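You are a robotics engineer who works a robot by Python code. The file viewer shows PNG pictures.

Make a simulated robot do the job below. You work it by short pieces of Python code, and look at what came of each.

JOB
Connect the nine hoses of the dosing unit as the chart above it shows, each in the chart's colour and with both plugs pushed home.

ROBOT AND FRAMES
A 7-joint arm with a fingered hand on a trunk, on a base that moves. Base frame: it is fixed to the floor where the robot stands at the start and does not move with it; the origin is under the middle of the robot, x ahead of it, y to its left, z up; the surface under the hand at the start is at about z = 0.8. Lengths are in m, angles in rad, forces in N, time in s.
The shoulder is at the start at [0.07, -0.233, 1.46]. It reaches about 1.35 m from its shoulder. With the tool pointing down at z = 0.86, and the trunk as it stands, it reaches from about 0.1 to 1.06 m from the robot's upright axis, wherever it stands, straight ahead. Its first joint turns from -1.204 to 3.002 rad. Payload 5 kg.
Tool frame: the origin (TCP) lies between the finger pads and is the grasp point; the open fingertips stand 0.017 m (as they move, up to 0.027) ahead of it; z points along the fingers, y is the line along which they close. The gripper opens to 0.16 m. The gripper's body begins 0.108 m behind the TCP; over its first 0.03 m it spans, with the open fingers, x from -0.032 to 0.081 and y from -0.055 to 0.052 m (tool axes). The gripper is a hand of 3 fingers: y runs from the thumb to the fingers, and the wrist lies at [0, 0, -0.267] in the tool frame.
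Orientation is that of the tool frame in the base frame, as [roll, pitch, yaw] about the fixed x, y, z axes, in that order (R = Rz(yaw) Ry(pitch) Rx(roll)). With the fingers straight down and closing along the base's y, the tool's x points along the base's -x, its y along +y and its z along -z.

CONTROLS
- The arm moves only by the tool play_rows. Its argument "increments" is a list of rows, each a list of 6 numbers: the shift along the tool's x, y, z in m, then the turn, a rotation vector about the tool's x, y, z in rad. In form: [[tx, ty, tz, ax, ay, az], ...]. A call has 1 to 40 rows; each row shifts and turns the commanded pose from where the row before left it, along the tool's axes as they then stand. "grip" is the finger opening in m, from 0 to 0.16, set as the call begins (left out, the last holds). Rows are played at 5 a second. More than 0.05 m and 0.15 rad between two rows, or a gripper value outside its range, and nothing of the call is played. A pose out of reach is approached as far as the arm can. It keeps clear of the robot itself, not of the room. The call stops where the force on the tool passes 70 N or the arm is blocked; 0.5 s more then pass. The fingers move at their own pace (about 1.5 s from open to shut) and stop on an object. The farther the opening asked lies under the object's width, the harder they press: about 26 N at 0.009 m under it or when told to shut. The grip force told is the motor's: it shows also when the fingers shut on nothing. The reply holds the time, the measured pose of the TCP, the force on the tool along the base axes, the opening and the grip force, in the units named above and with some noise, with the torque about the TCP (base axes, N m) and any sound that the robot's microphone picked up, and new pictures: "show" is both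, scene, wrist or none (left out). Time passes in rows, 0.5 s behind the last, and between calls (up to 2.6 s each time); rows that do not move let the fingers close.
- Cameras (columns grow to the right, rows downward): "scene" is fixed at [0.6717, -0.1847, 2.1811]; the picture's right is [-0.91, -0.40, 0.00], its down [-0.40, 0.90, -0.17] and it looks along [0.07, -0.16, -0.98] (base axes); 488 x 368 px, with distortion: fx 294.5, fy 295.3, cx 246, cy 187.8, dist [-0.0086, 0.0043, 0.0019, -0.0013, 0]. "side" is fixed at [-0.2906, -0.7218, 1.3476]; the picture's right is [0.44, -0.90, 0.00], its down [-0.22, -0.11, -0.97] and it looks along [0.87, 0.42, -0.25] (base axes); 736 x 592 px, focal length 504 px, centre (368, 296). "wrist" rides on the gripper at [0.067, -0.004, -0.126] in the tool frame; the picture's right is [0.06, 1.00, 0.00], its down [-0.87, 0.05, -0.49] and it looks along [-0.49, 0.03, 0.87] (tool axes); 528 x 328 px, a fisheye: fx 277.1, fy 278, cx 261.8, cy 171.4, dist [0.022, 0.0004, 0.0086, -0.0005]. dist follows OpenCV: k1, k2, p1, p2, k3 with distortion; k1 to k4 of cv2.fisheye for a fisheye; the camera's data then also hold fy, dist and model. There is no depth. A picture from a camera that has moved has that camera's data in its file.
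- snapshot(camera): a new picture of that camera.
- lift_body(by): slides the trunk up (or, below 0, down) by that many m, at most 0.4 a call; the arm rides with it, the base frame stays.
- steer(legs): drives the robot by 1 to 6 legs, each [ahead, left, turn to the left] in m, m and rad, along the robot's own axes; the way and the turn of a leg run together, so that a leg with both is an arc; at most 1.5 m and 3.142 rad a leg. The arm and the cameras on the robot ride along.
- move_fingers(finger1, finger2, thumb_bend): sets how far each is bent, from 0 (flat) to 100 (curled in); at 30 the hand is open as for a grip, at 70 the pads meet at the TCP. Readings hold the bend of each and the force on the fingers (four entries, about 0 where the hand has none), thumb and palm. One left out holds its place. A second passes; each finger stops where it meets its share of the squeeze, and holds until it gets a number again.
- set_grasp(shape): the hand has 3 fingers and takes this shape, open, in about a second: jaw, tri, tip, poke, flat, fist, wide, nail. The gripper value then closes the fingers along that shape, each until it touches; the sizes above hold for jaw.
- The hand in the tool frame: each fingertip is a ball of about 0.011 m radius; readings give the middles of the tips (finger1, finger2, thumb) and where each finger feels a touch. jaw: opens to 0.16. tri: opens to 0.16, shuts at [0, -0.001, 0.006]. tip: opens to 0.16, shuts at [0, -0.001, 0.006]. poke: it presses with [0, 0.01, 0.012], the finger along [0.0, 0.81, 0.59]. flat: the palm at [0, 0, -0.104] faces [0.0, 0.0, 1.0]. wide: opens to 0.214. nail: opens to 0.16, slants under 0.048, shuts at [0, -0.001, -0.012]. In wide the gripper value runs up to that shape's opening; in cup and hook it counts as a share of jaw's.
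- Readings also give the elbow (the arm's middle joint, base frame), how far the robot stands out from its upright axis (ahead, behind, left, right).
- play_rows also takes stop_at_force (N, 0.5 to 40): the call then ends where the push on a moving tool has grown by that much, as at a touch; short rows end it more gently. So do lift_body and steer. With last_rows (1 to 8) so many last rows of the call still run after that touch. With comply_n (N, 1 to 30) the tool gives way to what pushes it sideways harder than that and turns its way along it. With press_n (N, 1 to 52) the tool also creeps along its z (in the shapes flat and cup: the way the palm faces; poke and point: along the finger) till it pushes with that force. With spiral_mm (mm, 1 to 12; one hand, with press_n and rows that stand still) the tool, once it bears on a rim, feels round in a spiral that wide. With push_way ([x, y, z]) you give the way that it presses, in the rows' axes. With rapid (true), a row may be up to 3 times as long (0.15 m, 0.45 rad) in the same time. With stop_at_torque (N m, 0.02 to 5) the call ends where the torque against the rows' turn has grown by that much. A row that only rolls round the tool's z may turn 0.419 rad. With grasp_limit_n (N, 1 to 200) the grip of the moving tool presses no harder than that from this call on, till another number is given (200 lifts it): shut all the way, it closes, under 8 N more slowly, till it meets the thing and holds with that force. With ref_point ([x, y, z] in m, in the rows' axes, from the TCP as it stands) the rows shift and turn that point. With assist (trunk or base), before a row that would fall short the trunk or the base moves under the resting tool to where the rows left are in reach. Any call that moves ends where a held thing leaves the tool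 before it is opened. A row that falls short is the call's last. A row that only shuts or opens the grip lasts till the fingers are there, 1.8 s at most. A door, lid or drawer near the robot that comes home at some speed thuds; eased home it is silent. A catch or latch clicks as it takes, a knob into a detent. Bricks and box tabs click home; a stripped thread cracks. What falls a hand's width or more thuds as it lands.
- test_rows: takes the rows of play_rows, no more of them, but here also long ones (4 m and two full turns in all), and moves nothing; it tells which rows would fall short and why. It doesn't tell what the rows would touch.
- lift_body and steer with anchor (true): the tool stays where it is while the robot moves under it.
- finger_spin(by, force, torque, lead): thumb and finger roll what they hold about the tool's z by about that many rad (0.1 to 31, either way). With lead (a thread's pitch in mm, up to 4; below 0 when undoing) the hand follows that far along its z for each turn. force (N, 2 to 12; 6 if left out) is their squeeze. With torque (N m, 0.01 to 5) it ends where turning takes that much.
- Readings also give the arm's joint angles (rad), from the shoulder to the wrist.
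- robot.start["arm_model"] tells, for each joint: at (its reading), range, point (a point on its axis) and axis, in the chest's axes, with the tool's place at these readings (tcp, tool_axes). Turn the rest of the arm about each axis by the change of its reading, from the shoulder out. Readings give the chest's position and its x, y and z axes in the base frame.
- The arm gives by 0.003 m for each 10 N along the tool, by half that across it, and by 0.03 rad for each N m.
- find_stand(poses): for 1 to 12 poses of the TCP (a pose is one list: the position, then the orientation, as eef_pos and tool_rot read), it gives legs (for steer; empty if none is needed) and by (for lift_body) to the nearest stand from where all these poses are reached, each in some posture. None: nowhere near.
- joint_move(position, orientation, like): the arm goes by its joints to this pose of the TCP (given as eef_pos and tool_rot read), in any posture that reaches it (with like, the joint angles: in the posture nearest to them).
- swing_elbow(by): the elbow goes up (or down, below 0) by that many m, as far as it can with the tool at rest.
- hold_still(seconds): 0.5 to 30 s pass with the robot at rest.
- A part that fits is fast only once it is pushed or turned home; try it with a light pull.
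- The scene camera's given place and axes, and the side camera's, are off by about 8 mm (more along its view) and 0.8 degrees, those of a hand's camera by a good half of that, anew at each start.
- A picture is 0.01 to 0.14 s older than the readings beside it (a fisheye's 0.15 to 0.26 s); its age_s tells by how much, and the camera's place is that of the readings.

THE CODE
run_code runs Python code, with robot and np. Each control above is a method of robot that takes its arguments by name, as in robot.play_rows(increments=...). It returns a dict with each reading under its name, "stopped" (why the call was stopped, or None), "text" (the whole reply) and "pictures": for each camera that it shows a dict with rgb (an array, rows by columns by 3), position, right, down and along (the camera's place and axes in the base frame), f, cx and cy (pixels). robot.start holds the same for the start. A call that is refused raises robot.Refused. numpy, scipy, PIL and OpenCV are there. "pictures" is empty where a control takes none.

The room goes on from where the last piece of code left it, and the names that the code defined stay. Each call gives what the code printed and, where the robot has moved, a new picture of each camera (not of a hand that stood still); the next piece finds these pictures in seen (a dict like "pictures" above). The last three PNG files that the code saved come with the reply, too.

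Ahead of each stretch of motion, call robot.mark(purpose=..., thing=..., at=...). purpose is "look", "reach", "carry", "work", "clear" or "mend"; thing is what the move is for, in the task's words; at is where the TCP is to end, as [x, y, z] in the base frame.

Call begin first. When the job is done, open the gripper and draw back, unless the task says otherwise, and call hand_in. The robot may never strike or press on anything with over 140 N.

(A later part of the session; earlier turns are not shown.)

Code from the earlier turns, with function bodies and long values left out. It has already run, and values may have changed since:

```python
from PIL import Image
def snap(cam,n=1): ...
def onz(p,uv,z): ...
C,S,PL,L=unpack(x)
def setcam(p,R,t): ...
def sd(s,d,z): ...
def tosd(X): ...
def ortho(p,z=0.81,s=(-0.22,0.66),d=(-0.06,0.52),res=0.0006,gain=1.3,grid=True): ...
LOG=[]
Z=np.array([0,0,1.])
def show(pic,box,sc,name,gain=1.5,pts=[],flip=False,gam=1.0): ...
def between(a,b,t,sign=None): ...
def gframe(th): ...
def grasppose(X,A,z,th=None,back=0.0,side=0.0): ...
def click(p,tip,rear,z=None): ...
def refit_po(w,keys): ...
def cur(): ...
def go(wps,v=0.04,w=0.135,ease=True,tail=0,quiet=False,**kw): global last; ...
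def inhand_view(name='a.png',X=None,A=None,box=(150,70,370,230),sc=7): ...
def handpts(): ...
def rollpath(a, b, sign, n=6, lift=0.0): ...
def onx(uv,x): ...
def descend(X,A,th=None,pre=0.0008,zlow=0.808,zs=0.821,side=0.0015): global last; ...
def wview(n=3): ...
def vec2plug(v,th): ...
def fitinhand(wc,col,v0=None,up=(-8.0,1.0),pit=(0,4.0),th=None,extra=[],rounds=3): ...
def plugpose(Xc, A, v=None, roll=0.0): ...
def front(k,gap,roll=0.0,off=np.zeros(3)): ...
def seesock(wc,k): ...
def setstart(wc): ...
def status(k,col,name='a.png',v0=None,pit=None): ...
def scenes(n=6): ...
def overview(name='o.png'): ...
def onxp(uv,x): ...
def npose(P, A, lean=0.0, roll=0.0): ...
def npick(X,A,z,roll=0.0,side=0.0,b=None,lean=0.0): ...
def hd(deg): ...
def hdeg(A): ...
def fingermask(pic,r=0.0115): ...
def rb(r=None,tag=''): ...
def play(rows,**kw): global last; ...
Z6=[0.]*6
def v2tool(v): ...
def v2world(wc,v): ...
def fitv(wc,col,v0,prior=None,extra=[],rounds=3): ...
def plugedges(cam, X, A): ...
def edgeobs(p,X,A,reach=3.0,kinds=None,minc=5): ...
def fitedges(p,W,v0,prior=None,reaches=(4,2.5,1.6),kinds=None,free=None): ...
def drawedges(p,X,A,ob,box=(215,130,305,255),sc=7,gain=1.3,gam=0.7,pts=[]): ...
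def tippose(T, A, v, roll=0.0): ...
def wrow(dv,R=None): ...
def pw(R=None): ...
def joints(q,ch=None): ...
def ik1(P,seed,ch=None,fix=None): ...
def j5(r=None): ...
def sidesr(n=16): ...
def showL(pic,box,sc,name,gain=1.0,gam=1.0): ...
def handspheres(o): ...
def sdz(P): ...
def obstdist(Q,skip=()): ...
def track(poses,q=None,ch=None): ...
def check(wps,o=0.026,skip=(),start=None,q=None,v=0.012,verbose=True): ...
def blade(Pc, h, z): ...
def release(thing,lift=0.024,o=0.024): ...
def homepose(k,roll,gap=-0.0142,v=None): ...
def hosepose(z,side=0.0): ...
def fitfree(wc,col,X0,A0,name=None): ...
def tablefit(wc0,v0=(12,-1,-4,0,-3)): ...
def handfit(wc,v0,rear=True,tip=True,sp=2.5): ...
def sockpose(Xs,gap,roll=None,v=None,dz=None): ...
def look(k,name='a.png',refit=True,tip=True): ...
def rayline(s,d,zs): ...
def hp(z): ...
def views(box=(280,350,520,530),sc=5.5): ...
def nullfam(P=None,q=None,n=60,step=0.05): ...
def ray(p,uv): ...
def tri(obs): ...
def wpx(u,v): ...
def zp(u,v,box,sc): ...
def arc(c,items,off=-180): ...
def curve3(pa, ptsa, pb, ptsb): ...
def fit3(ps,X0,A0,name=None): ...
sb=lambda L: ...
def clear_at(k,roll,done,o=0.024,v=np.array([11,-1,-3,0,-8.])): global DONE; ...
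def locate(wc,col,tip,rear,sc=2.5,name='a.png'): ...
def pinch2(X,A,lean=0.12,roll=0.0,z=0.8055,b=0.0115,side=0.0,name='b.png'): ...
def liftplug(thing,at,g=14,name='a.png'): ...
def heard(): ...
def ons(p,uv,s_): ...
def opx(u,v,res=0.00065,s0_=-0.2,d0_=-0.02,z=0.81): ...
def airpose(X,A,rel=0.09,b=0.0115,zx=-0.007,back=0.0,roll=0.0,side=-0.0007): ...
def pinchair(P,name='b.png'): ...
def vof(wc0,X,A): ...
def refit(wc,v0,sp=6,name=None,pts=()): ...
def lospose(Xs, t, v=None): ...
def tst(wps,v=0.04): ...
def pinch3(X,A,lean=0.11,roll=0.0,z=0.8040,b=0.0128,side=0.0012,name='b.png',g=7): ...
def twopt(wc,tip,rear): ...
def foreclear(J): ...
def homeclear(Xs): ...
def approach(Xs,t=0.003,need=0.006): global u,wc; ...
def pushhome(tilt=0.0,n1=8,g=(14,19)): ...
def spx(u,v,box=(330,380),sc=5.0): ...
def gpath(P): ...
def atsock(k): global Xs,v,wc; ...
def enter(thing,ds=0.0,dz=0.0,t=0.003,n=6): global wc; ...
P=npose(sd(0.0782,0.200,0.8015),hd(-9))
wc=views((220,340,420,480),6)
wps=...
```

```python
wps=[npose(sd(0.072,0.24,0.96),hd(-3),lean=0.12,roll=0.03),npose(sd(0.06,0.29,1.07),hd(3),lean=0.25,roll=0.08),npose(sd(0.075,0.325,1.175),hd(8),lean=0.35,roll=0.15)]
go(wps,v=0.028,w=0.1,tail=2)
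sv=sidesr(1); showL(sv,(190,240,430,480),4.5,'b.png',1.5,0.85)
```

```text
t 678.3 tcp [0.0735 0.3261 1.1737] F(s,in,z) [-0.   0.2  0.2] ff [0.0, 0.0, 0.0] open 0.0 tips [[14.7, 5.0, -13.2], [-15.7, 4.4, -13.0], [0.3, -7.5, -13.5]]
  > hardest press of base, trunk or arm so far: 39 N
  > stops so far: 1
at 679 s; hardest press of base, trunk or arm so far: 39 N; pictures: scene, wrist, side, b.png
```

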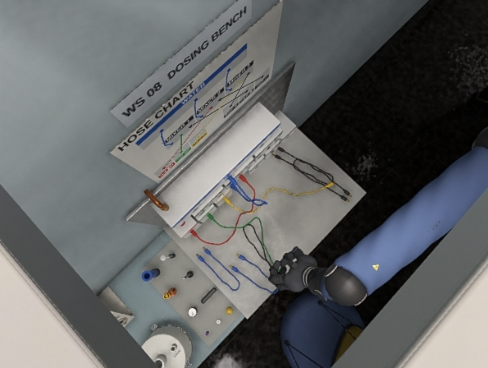

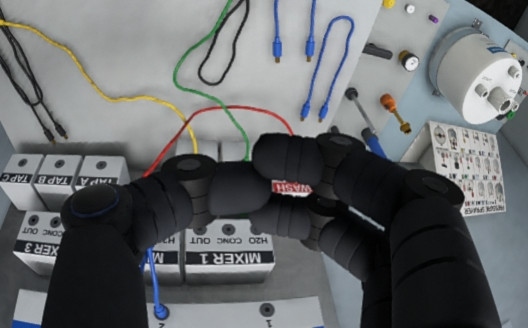

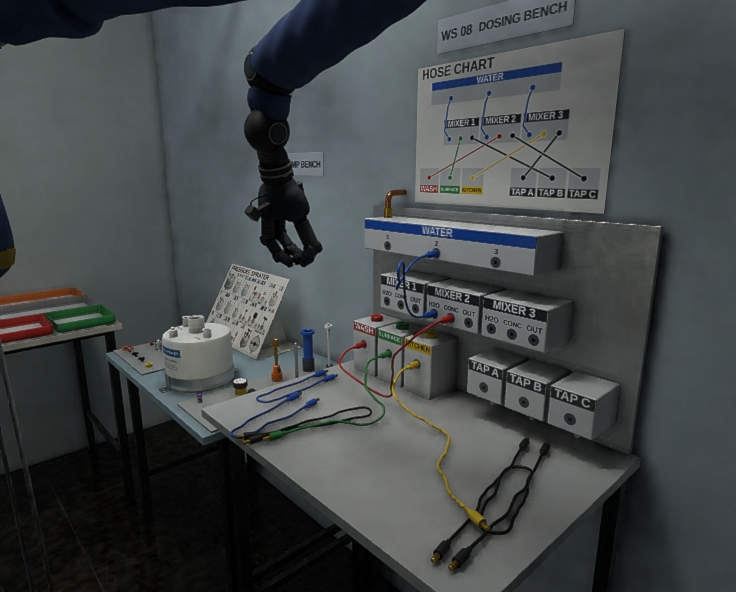

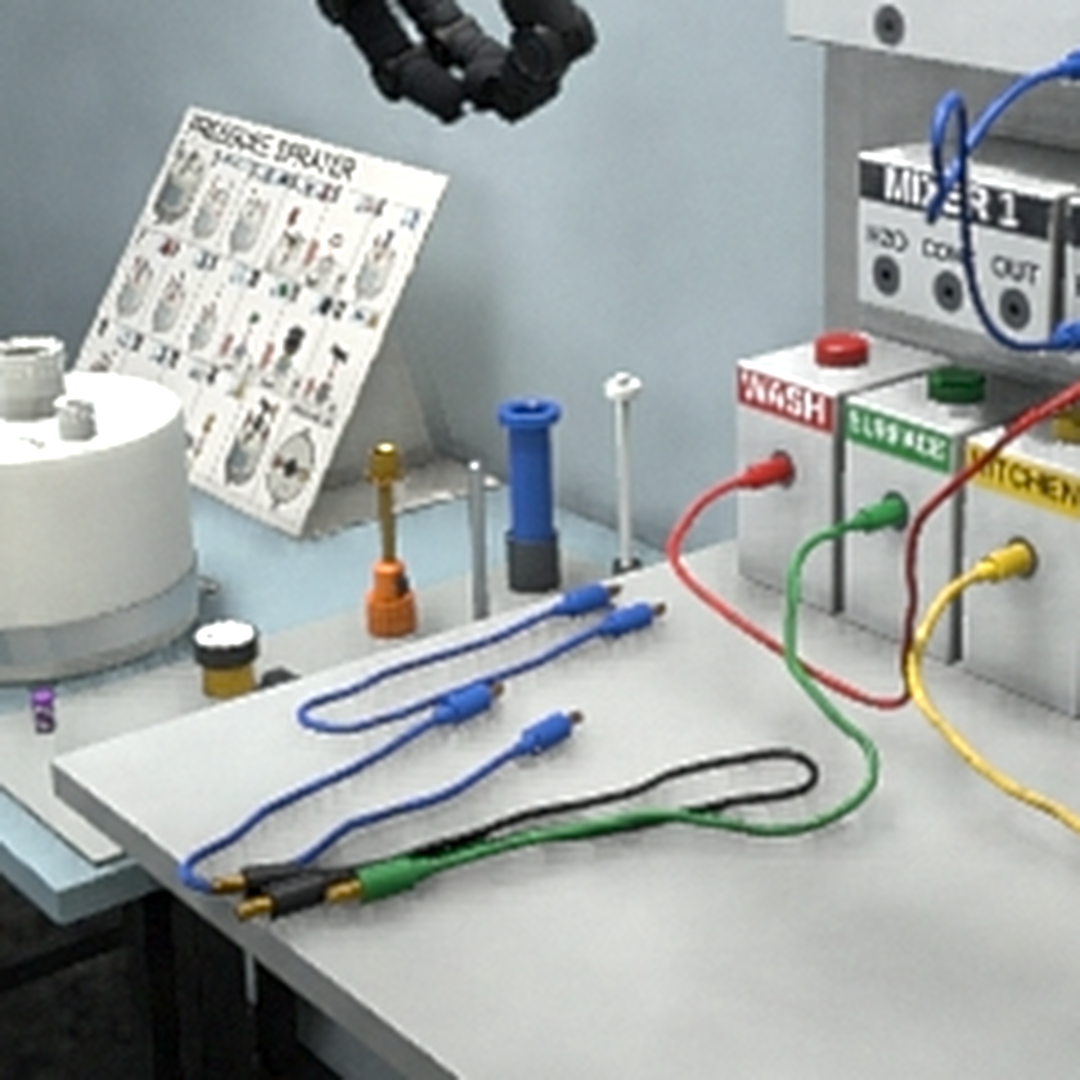

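```python
print(heard(), [l for r_ in LOG[-2:] for l in r_['text'].split('\n') if 'heard' in l])
wc=wview(6); show(wc,(130,0,370,170),5,'a.png',1.2,gam=0.8)
sv=sidesr(12); showL(sv,(220,370,400,470),7,'b.png',1.5,0.85)
scv=setcam(snap('scene',8),*C['scene']); Image.fromarray(ortho(scv,z=0.81,s=(-0.2,0.3),d=(0.05,0.48),res=0.00045)).save('c.png')
```

```text
[] []
at 691 s; hardest press of base, trunk or arm so far: 39 N; pictures: a.png, b.png, c.png
```

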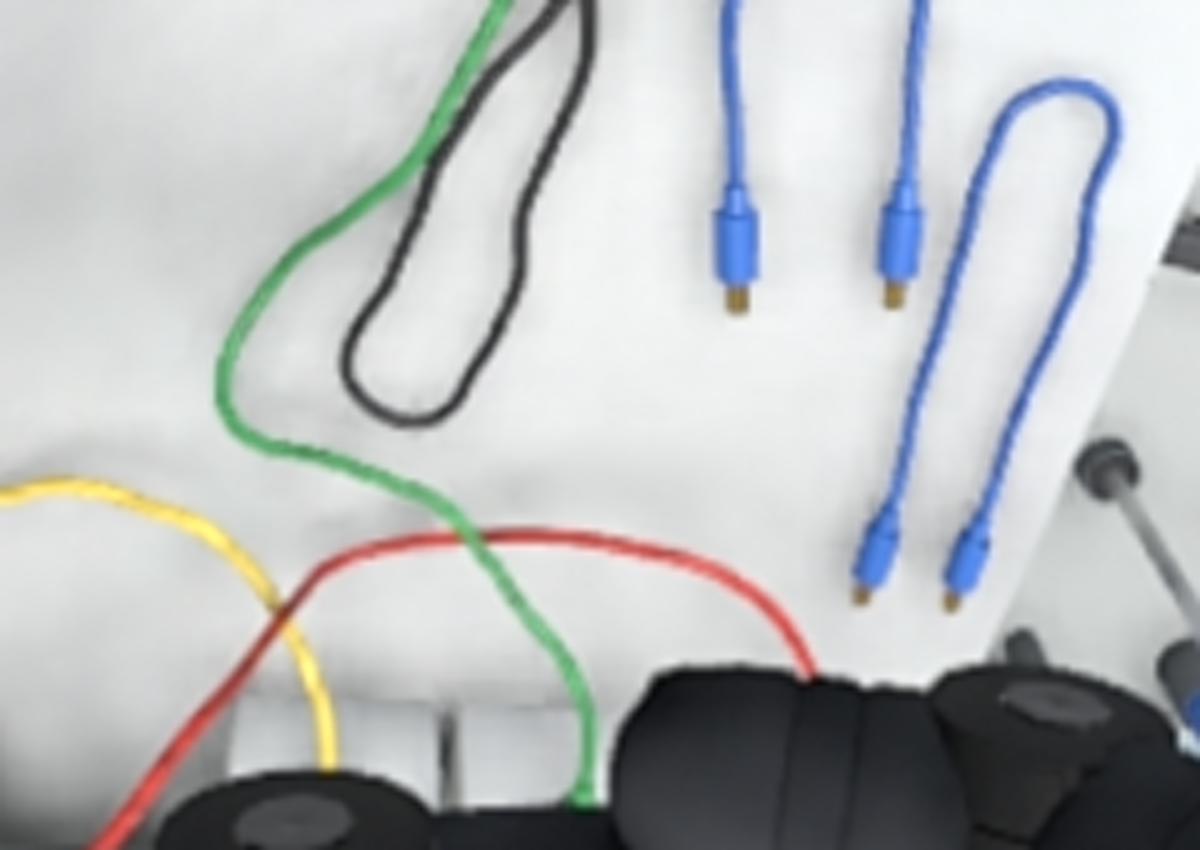

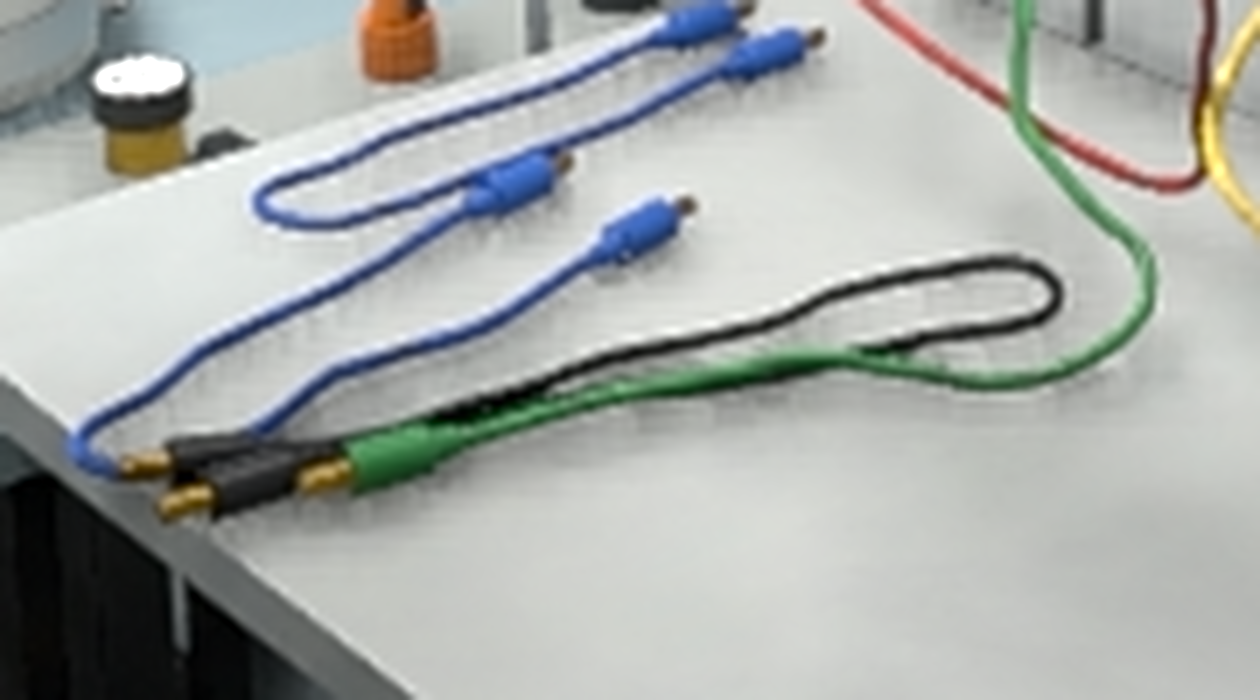

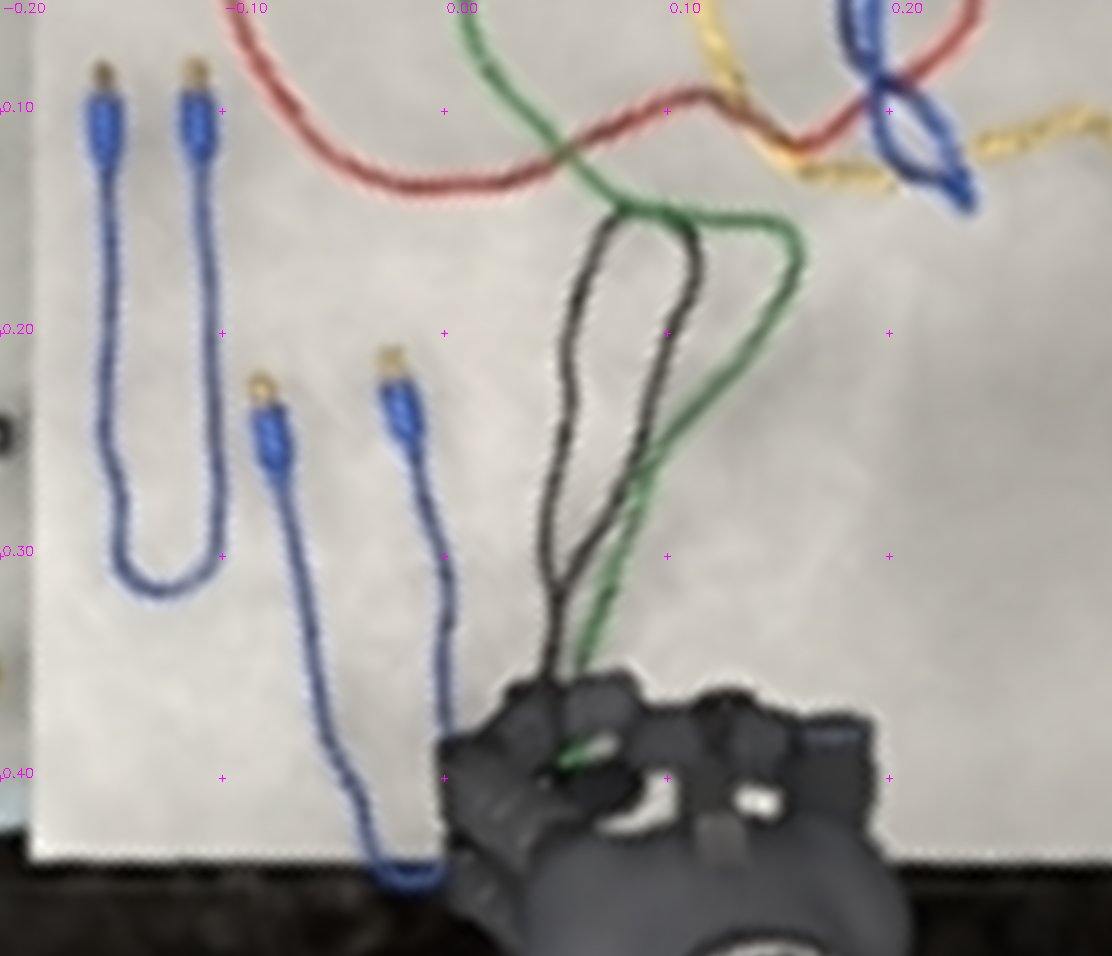

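```python
end=npose(sd(0.056,0.205,0.845),hd(-3),roll=-0.04)
wps=[npose(sd(0.06,0.25,0.99),hd(2),lean=0.12,roll=0.03),end]
print(tst(wps))
robot.mark(purpose='mend',thing='black hose',at=[float(v) for v in end[0]-Z*0.044])
go(wps,v=0.04,w=0.12,tail=3,grip=0.015)
wc=views((220,340,420,480),6)
```

```text
every row is in reach
 t 696.3 tcp [0.0558 0.2031 0.8467] F(s,in,z) [-0.   0.3 -0.1] ff [0.1, 0.0, 0.0] open 0.0142 tips [[15.3, 17.7, -11.6], [-14.8, 18.1, -11.8], [0.3, -18.5, -14.0]]
  > hardest press of base, trunk or arm so far: 39 N
  > stops so far: 1
at 696 s; hardest press of base, trunk or arm so far: 39 N; pictures: scene, wrist, side, a.png, b.png, c.png
```

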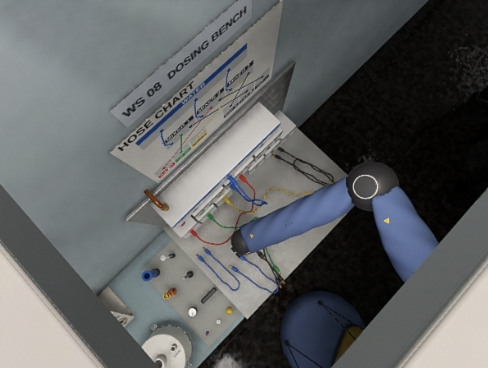

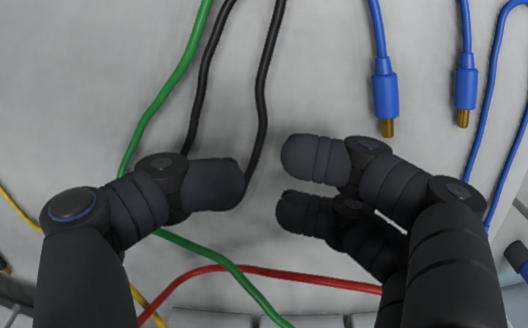

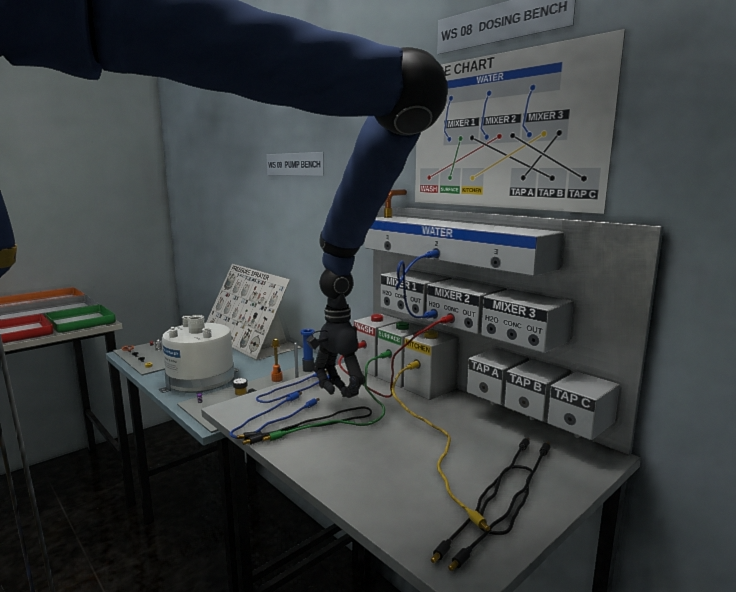

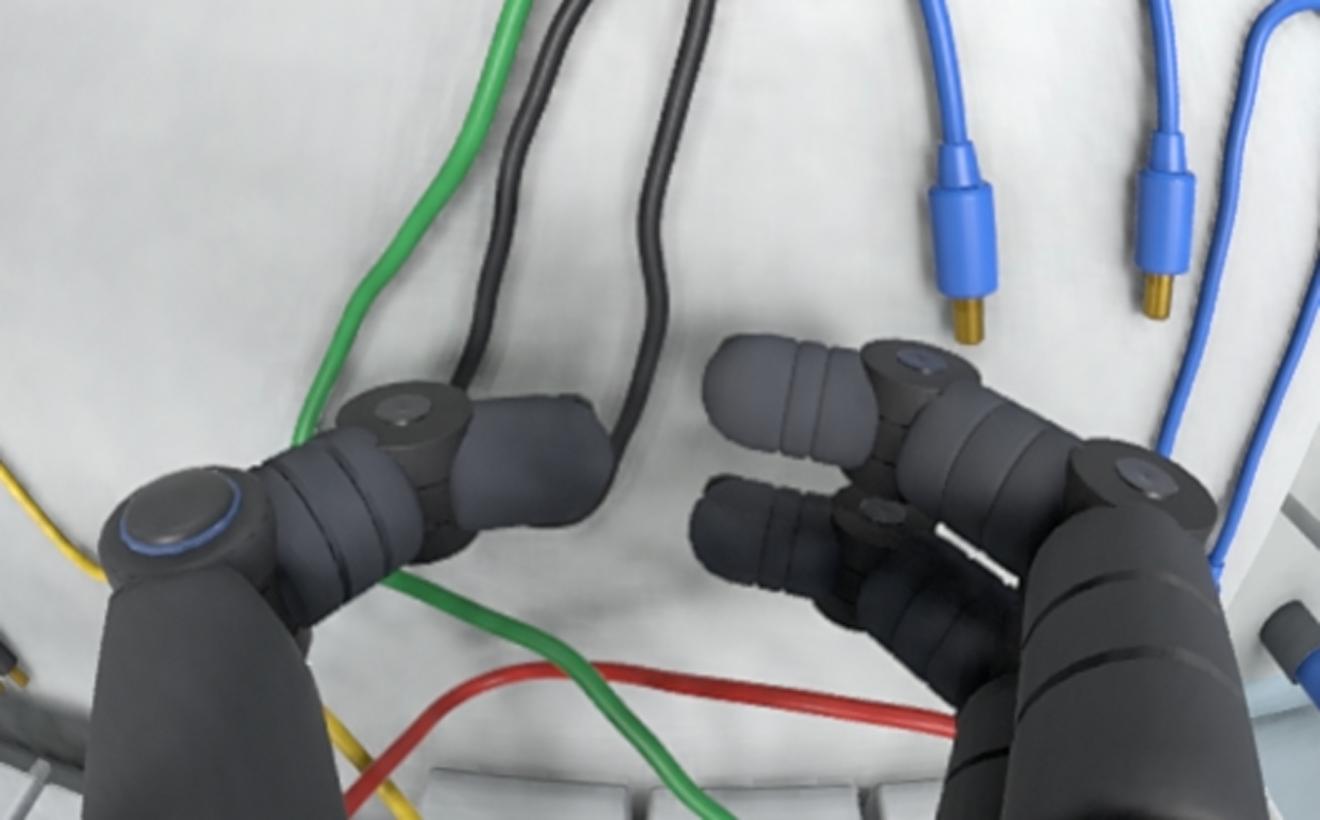

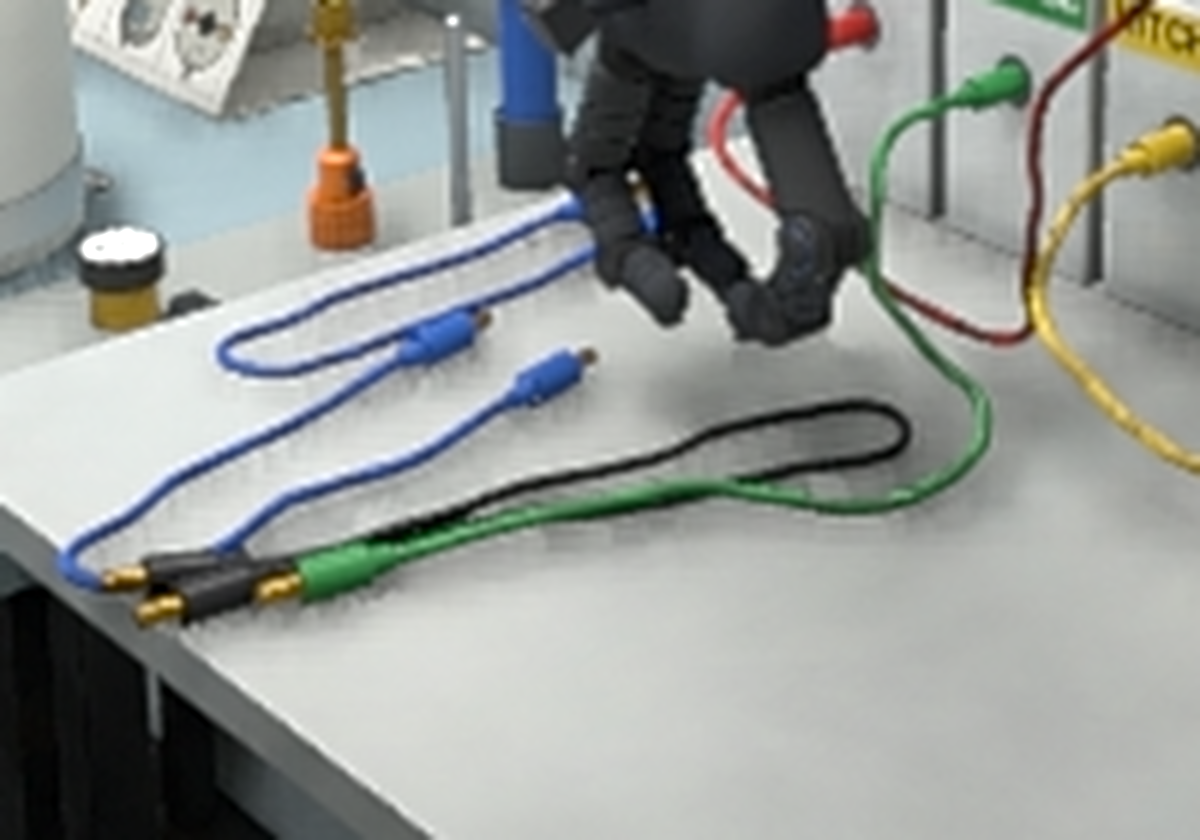

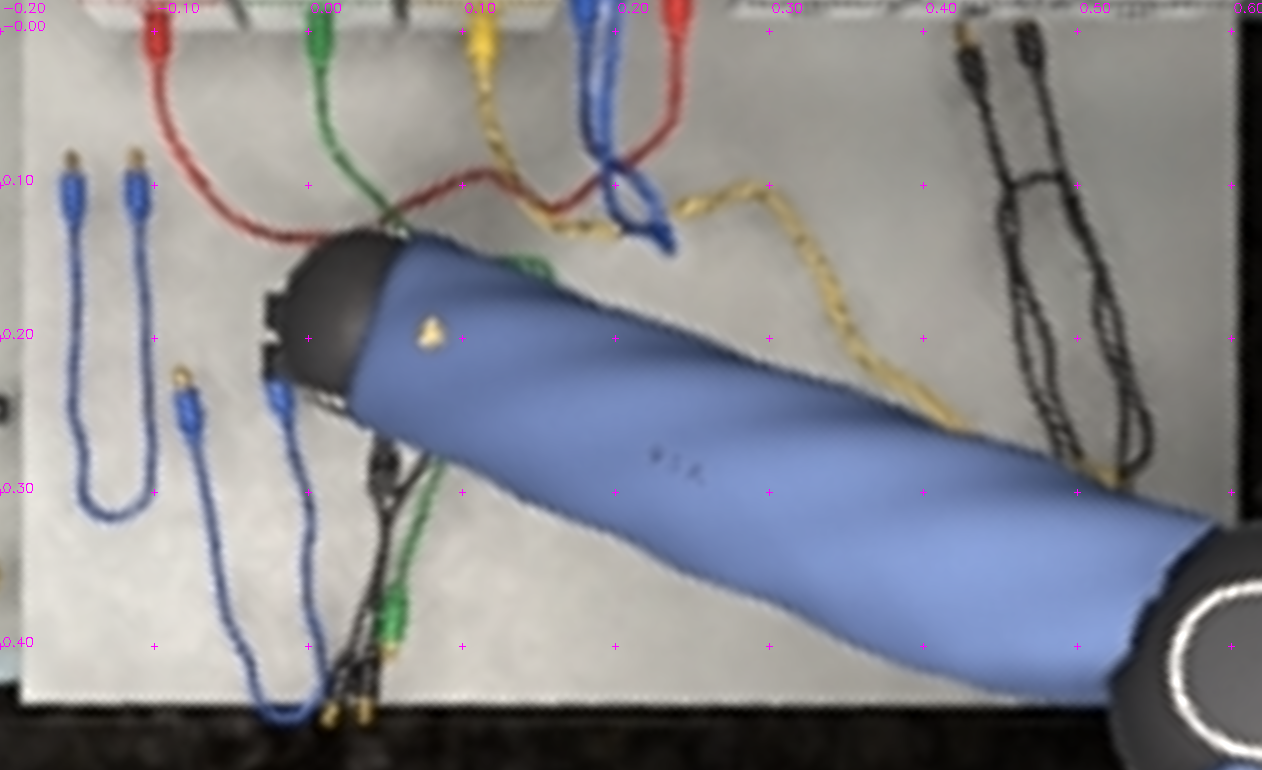

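```python
for nm,L in dict(L=[(614,455),(641,385),(657,308),(649,225),(676,110),(703,0)],R=[(461,385),(480,335),(503,235),(513,160),(555,30)],G=[(303,440),(358,305),(465,150)]).items():
    print(nm,[tuple(float(x) for x in tosd(onz(wc,wpx(*p_),0.8035))[:2].round(4)) for p_ in L])
```

```text
L [(0.0646, 0.1694), (0.0571, 0.1909), (0.0531, 0.2121), (0.0552, 0.2329), (0.0493, 0.26), (0.0438, 0.2851)]
R [(0.1055, 0.1899), (0.0987, 0.2043), (0.0905, 0.2305), (0.087, 0.2487), (0.0763, 0.2785)]
G [(0.1597, 0.1709), (0.1321, 0.2131), (0.0985, 0.2516)]
at 696 s; hardest press of base, trunk or arm so far: 39 N; pictures: none, as the robot has not moved
```

```python
setstart(wc)
P=npose(sd(0.0545,0.2015,0.8025),hd(-10.5),roll=-0.02)
r=go([P],v=0.012,tail=0,stop_at_force=4)
play([Z6]*3,press_n=3)
play([Z6]*8,grip=0.0,grasp_limit_n=5,press_n=3)
play([wrow(Z*0.004)]+[wrow(Z*0.008)]*4+[Z6]*3)
wc=wview(); show(wc,(165,90,365,270),5,'a.png',1.6,gam=0.7)
```

```text
t 698.5 tcp [0.0557 0.2026 0.8031] F(s,in,z) [-0.8 -0.6 -0.8] ff [0.0, 0.1, 0.0] open 0.0142 tips [[15.3, 17.7, -11.6], [-14.8, 18.1, -11.8], [0.3, -18.5, -14.0]]
  > hardest press of base, trunk or arm so far: 39 N
  > stops so far: 1
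 t 699.3 tcp [0.0573 0.2026 0.7997] F(s,in,z) [-0.4  0.2 -0.5] ff [0.0, 0.0, 0.0] open 0.0142 tips [[15.3, 17.7, -11.6], [-14.8, 18.1, -11.8], [0.3, -18.5, -14.0]]
  > hardest press of base, trunk or arm so far: 39 N
  > stops so far: 1
 t 701.5 tcp [0.0568 0.2018 0.7995] F(s,in,z) [-0.1 -0.1  2.1] ff [0.0, 0.0, 0.1] open 0.0 tips [[15.9, 8.2, -11.9], [-14.9, 9.6, -12.2], [-0.3, -10.8, -13.6]]
  > hardest press of base, trunk or arm so far: 39 N
  > stops so far: 1
 t 703.2 tcp [0.0566 0.2016 0.8347] F(s,in,z) [-0.   0.1 -0.3] ff [0.0, 0.0, 0.0] open 0.0 tips [[15.0, 8.7, -12.6], [-14.9, 9.6, -12.2], [0.6, -9.7, -13.2]]
  > hardest press of base, trunk or arm so far: 39 N
  > stops so far: 1
at 703 s; hardest press of base, trunk or arm so far: 39 N; pictures: scene, wrist, side, a.png
```

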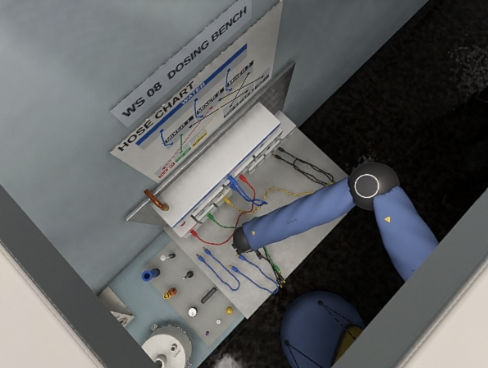

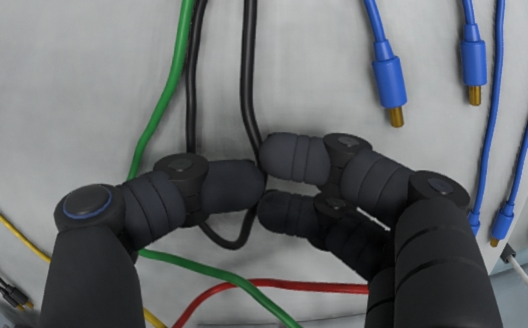

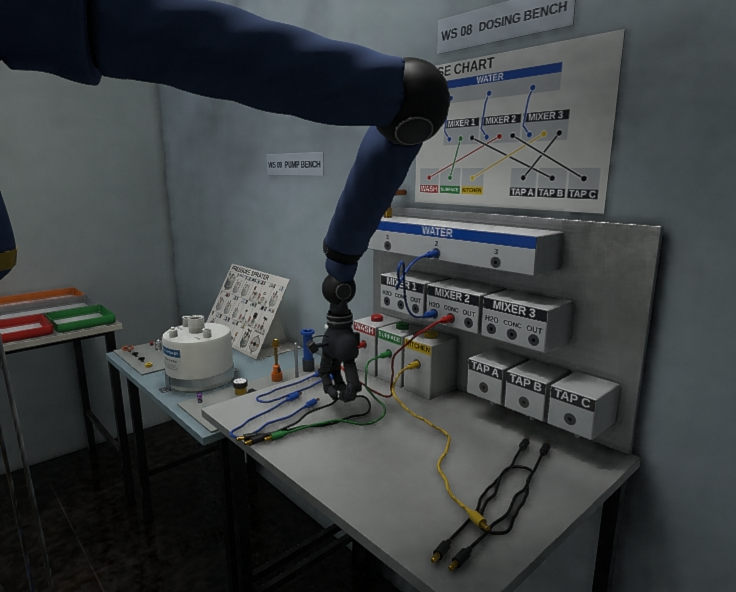

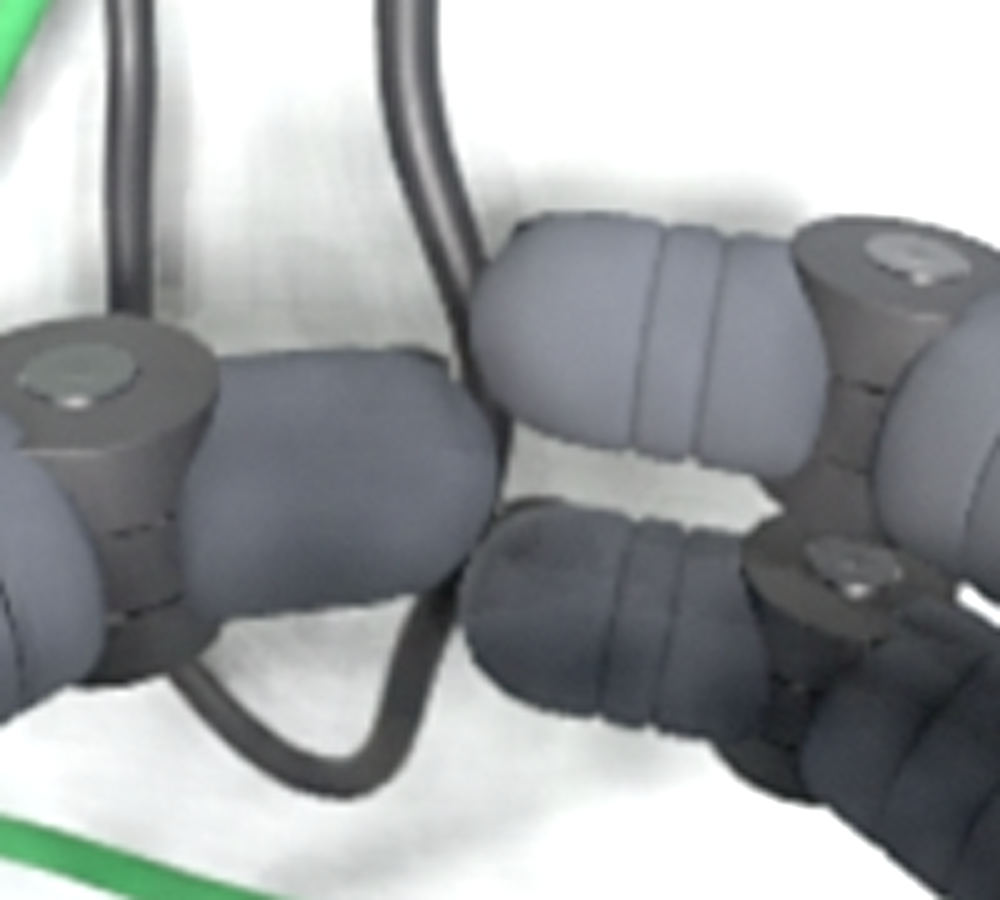

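```python
robot.mark(purpose='carry',thing='black hose',at=[float(v) for v in sd(0.46,0.33,0.84)])
wps=[npose(sd(0.052,0.232,0.94),hd(-8),lean=0.05),npose(sd(0.045,0.285,1.04),hd(-3),lean=0.14,roll=0.05)]
go(wps,v=0.022,w=0.1,tail=1)
sv=sidesr(1); showL(sv,(190,240,430,480),4.5,'b.png',1.5,0.85)
```

```text
t 706.4 tcp [0.0459 0.2844 1.0399] F(s,in,z) [0.6 0.2 0.3] ff [0.1, 0.0, 0.0] open 0.0 tips [[14.7, 8.8, -11.2], [-14.9, 9.6, -12.2], [0.6, -9.7, -13.2]]
  > hardest press of base, trunk or arm so far: 39 N
  > stops so far: 1
at 707 s; hardest press of base, trunk or arm so far: 39 N; pictures: scene, wrist, side, b.png
```

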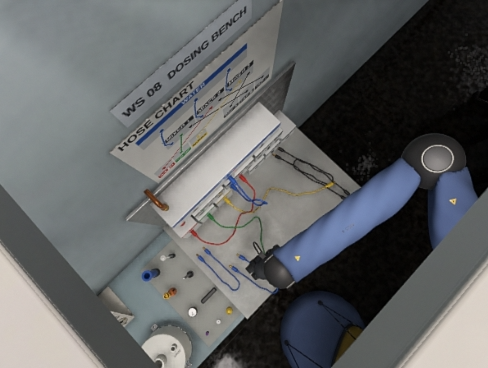

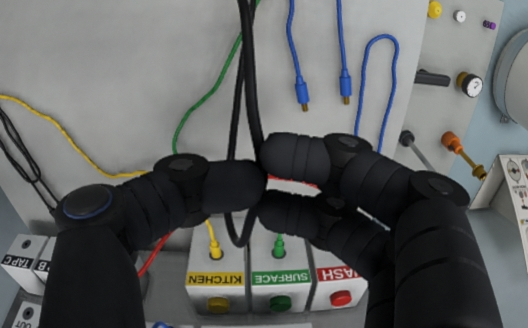

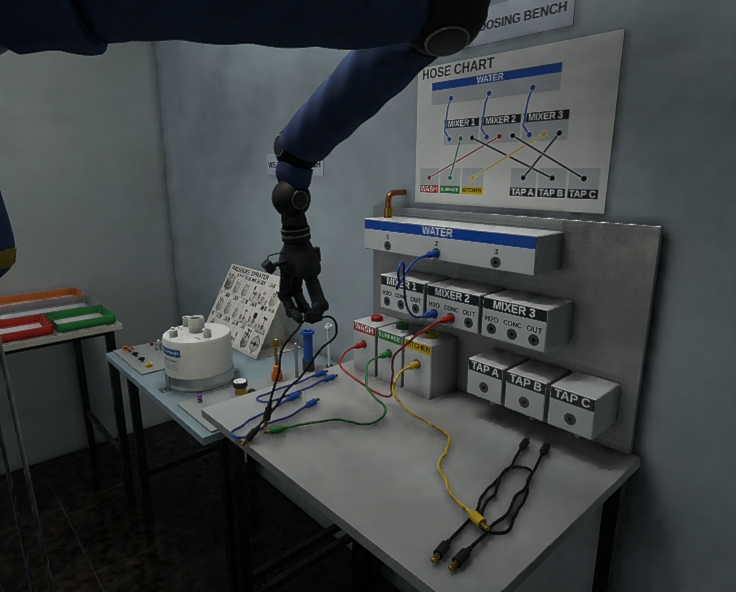

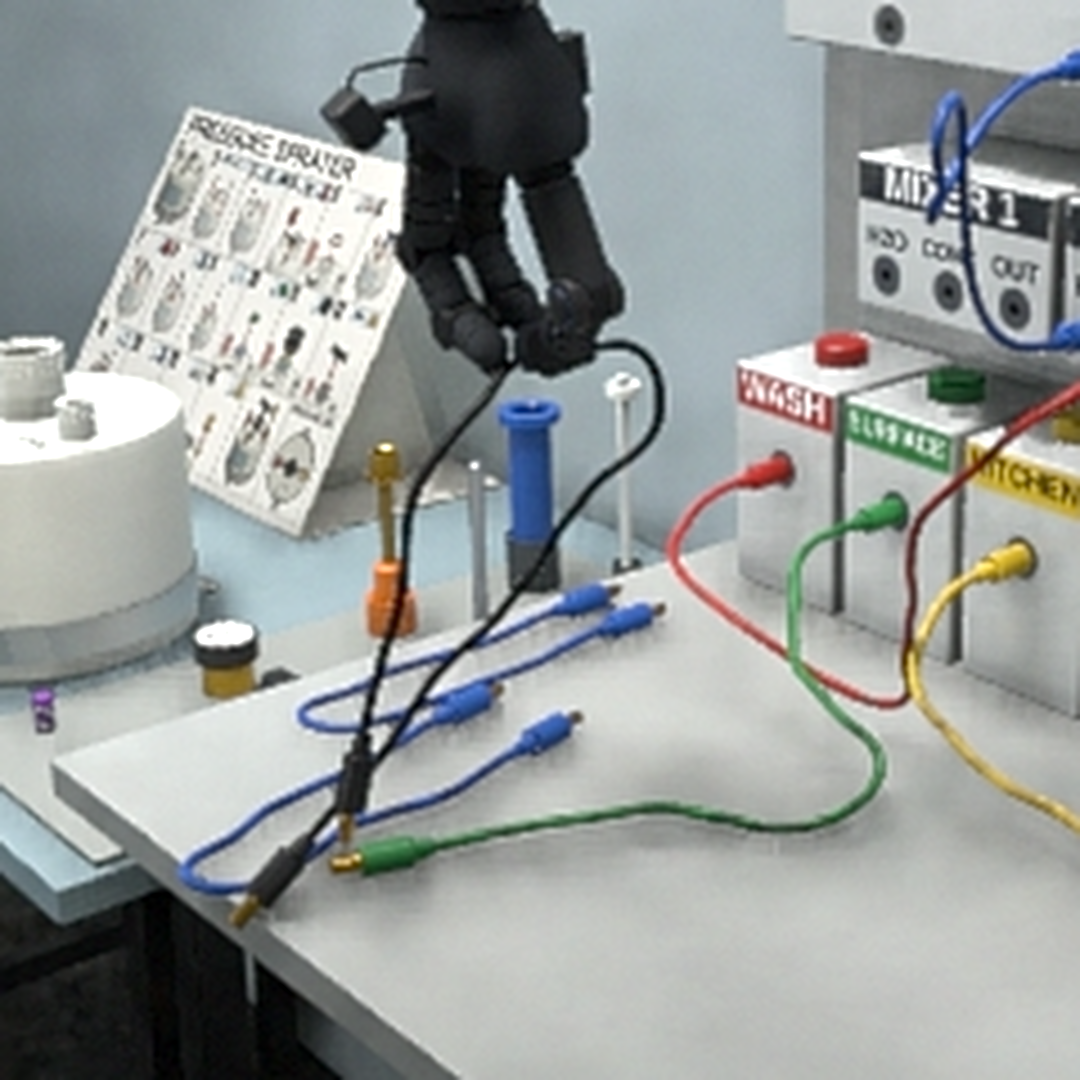

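```python
wps=[npose(sd(0.05,0.325,1.12),hd(3),lean=0.22,roll=0.1),npose(sd(0.09,0.335,1.175),hd(8),lean=0.28,roll=0.13),npose(sd(0.19,0.32,1.178),hd(15),lean=0.28,roll=0.13)]
print(tst(wps))
go(wps,v=0.02,w=0.1,tail=3)
sv=sidesr(1); showL(sv,(220,230,500,510),4,'b.png',1.5,0.85)
scv=setcam(snap('scene',1),*C['scene']); Image.fromarray(ortho(scv,z=0.81,s=(-0.2,0.62),d=(-0.02,0.48),res=0.00065)).save('c.png')
```

```text
every row is in reach
 t 711.6 tcp [0.1901 0.3207 1.1779] F(s,in,z) [-0.3 -0.1 -0.4] ff [0.1, 0.1, 0.0] open 0.0 tips [[14.7, 8.8, -11.2], [-14.9, 9.6, -12.2], [0.6, -9.7, -13.2]]
  > hardest press of base, trunk or arm so far: 39 N
  > stops so far: 1
at 713 s; hardest press of base, trunk or arm so far: 39 N; pictures: scene, wrist, side, b.png, c.png
```

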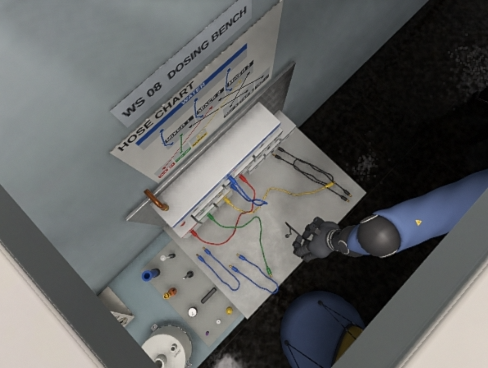

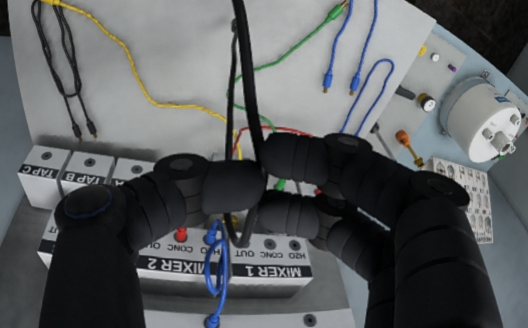

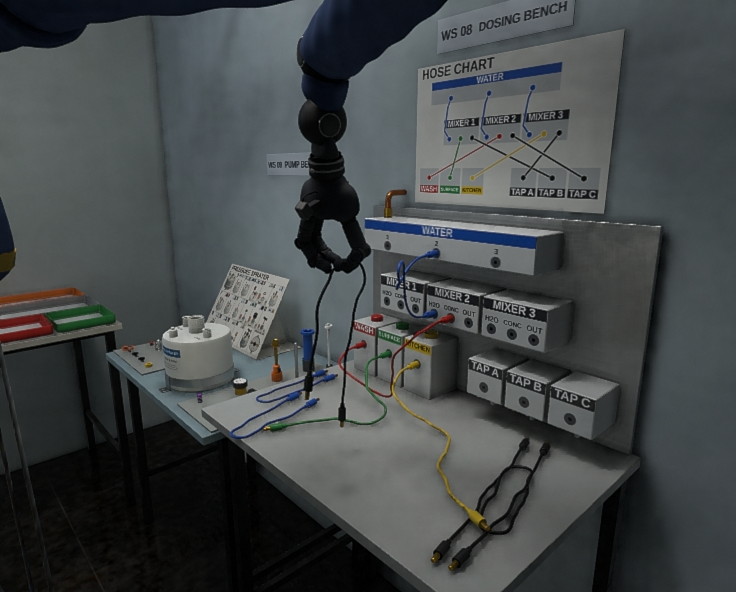

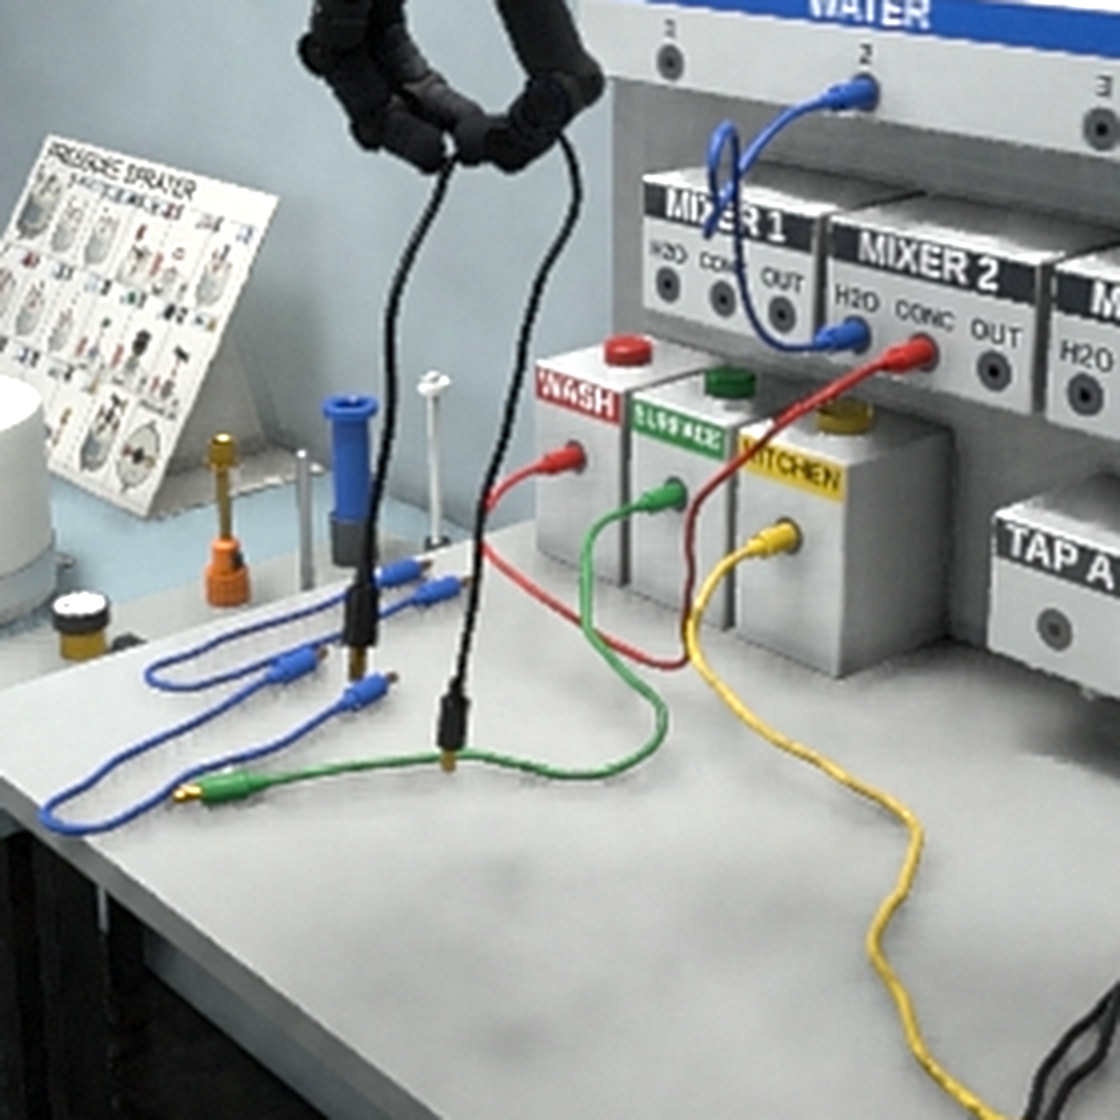

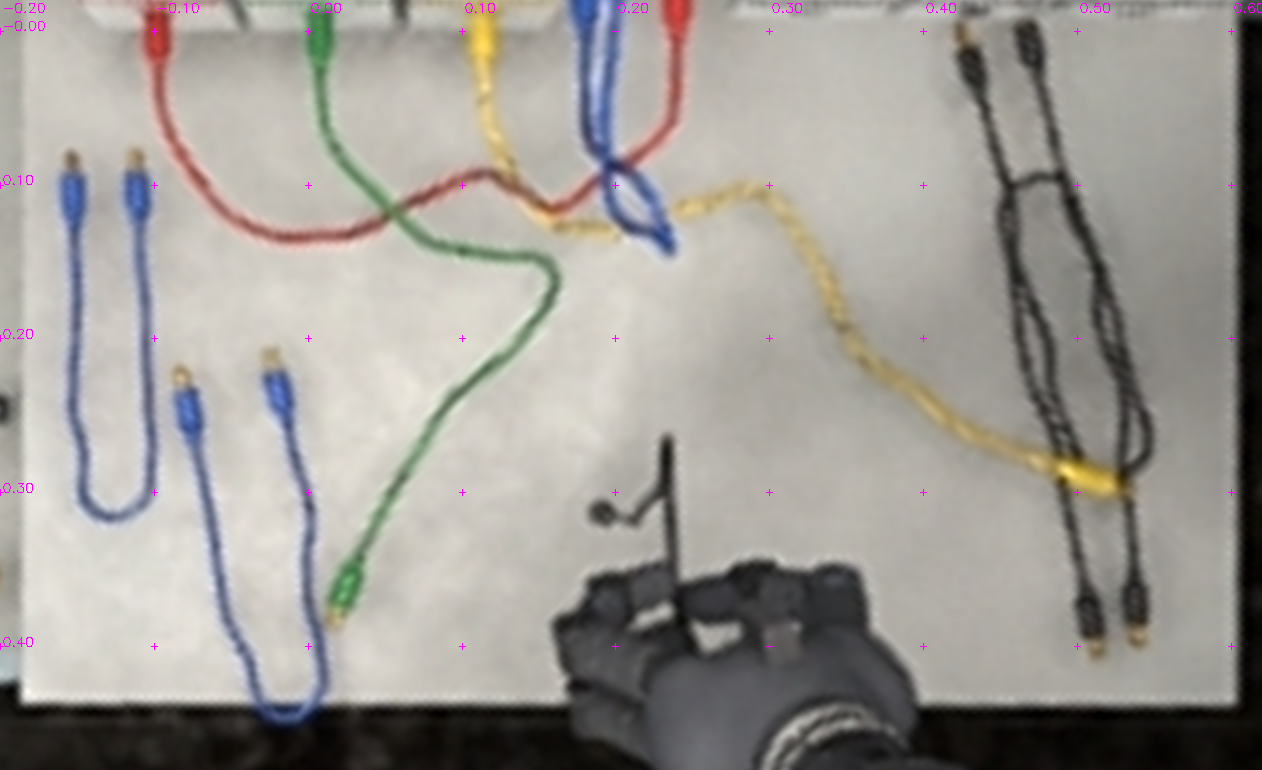

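```python
wps=[npose(sd(0.18,0.265,1.142),hd(0),lean=0.22,roll=0.1),npose(sd(0.24,0.305,1.06),hd(-28),lean=0.12,roll=0.05),npose(sd(0.36,0.325,0.975),hd(-45),lean=0.05),npose(sd(0.43,0.325,0.84),hd(-55))]
print(tst(wps)); check(wps)
go(wps,v=0.018,w=0.08,tail=3)
wc=views((280,380,520,560),5)
```

```text
every row is in reach
41 steps; {} q end [ 1.5   1.42 -2.29  1.79 -0.79 -0.17  1.64] min margin j4 0.18 j5 [0.442 0.315 1.2  ]
 t 720.3 tcp [0.4306 0.3259 0.8399] F(s,in,z) [0.1 0.3 0.2] ff [0.0, 0.0, 0.1] open 0.0 tips [[15.2, 9.0, -12.6], [-14.9, 9.6, -12.2], [0.6, -9.7, -13.2]]
  > hardest press of base, trunk or arm so far: 39 N
  > stops so far: 1
at 720 s; hardest press of base, trunk or arm so far: 39 N; pictures: scene, wrist, side, a.png, b.png, c.png
```

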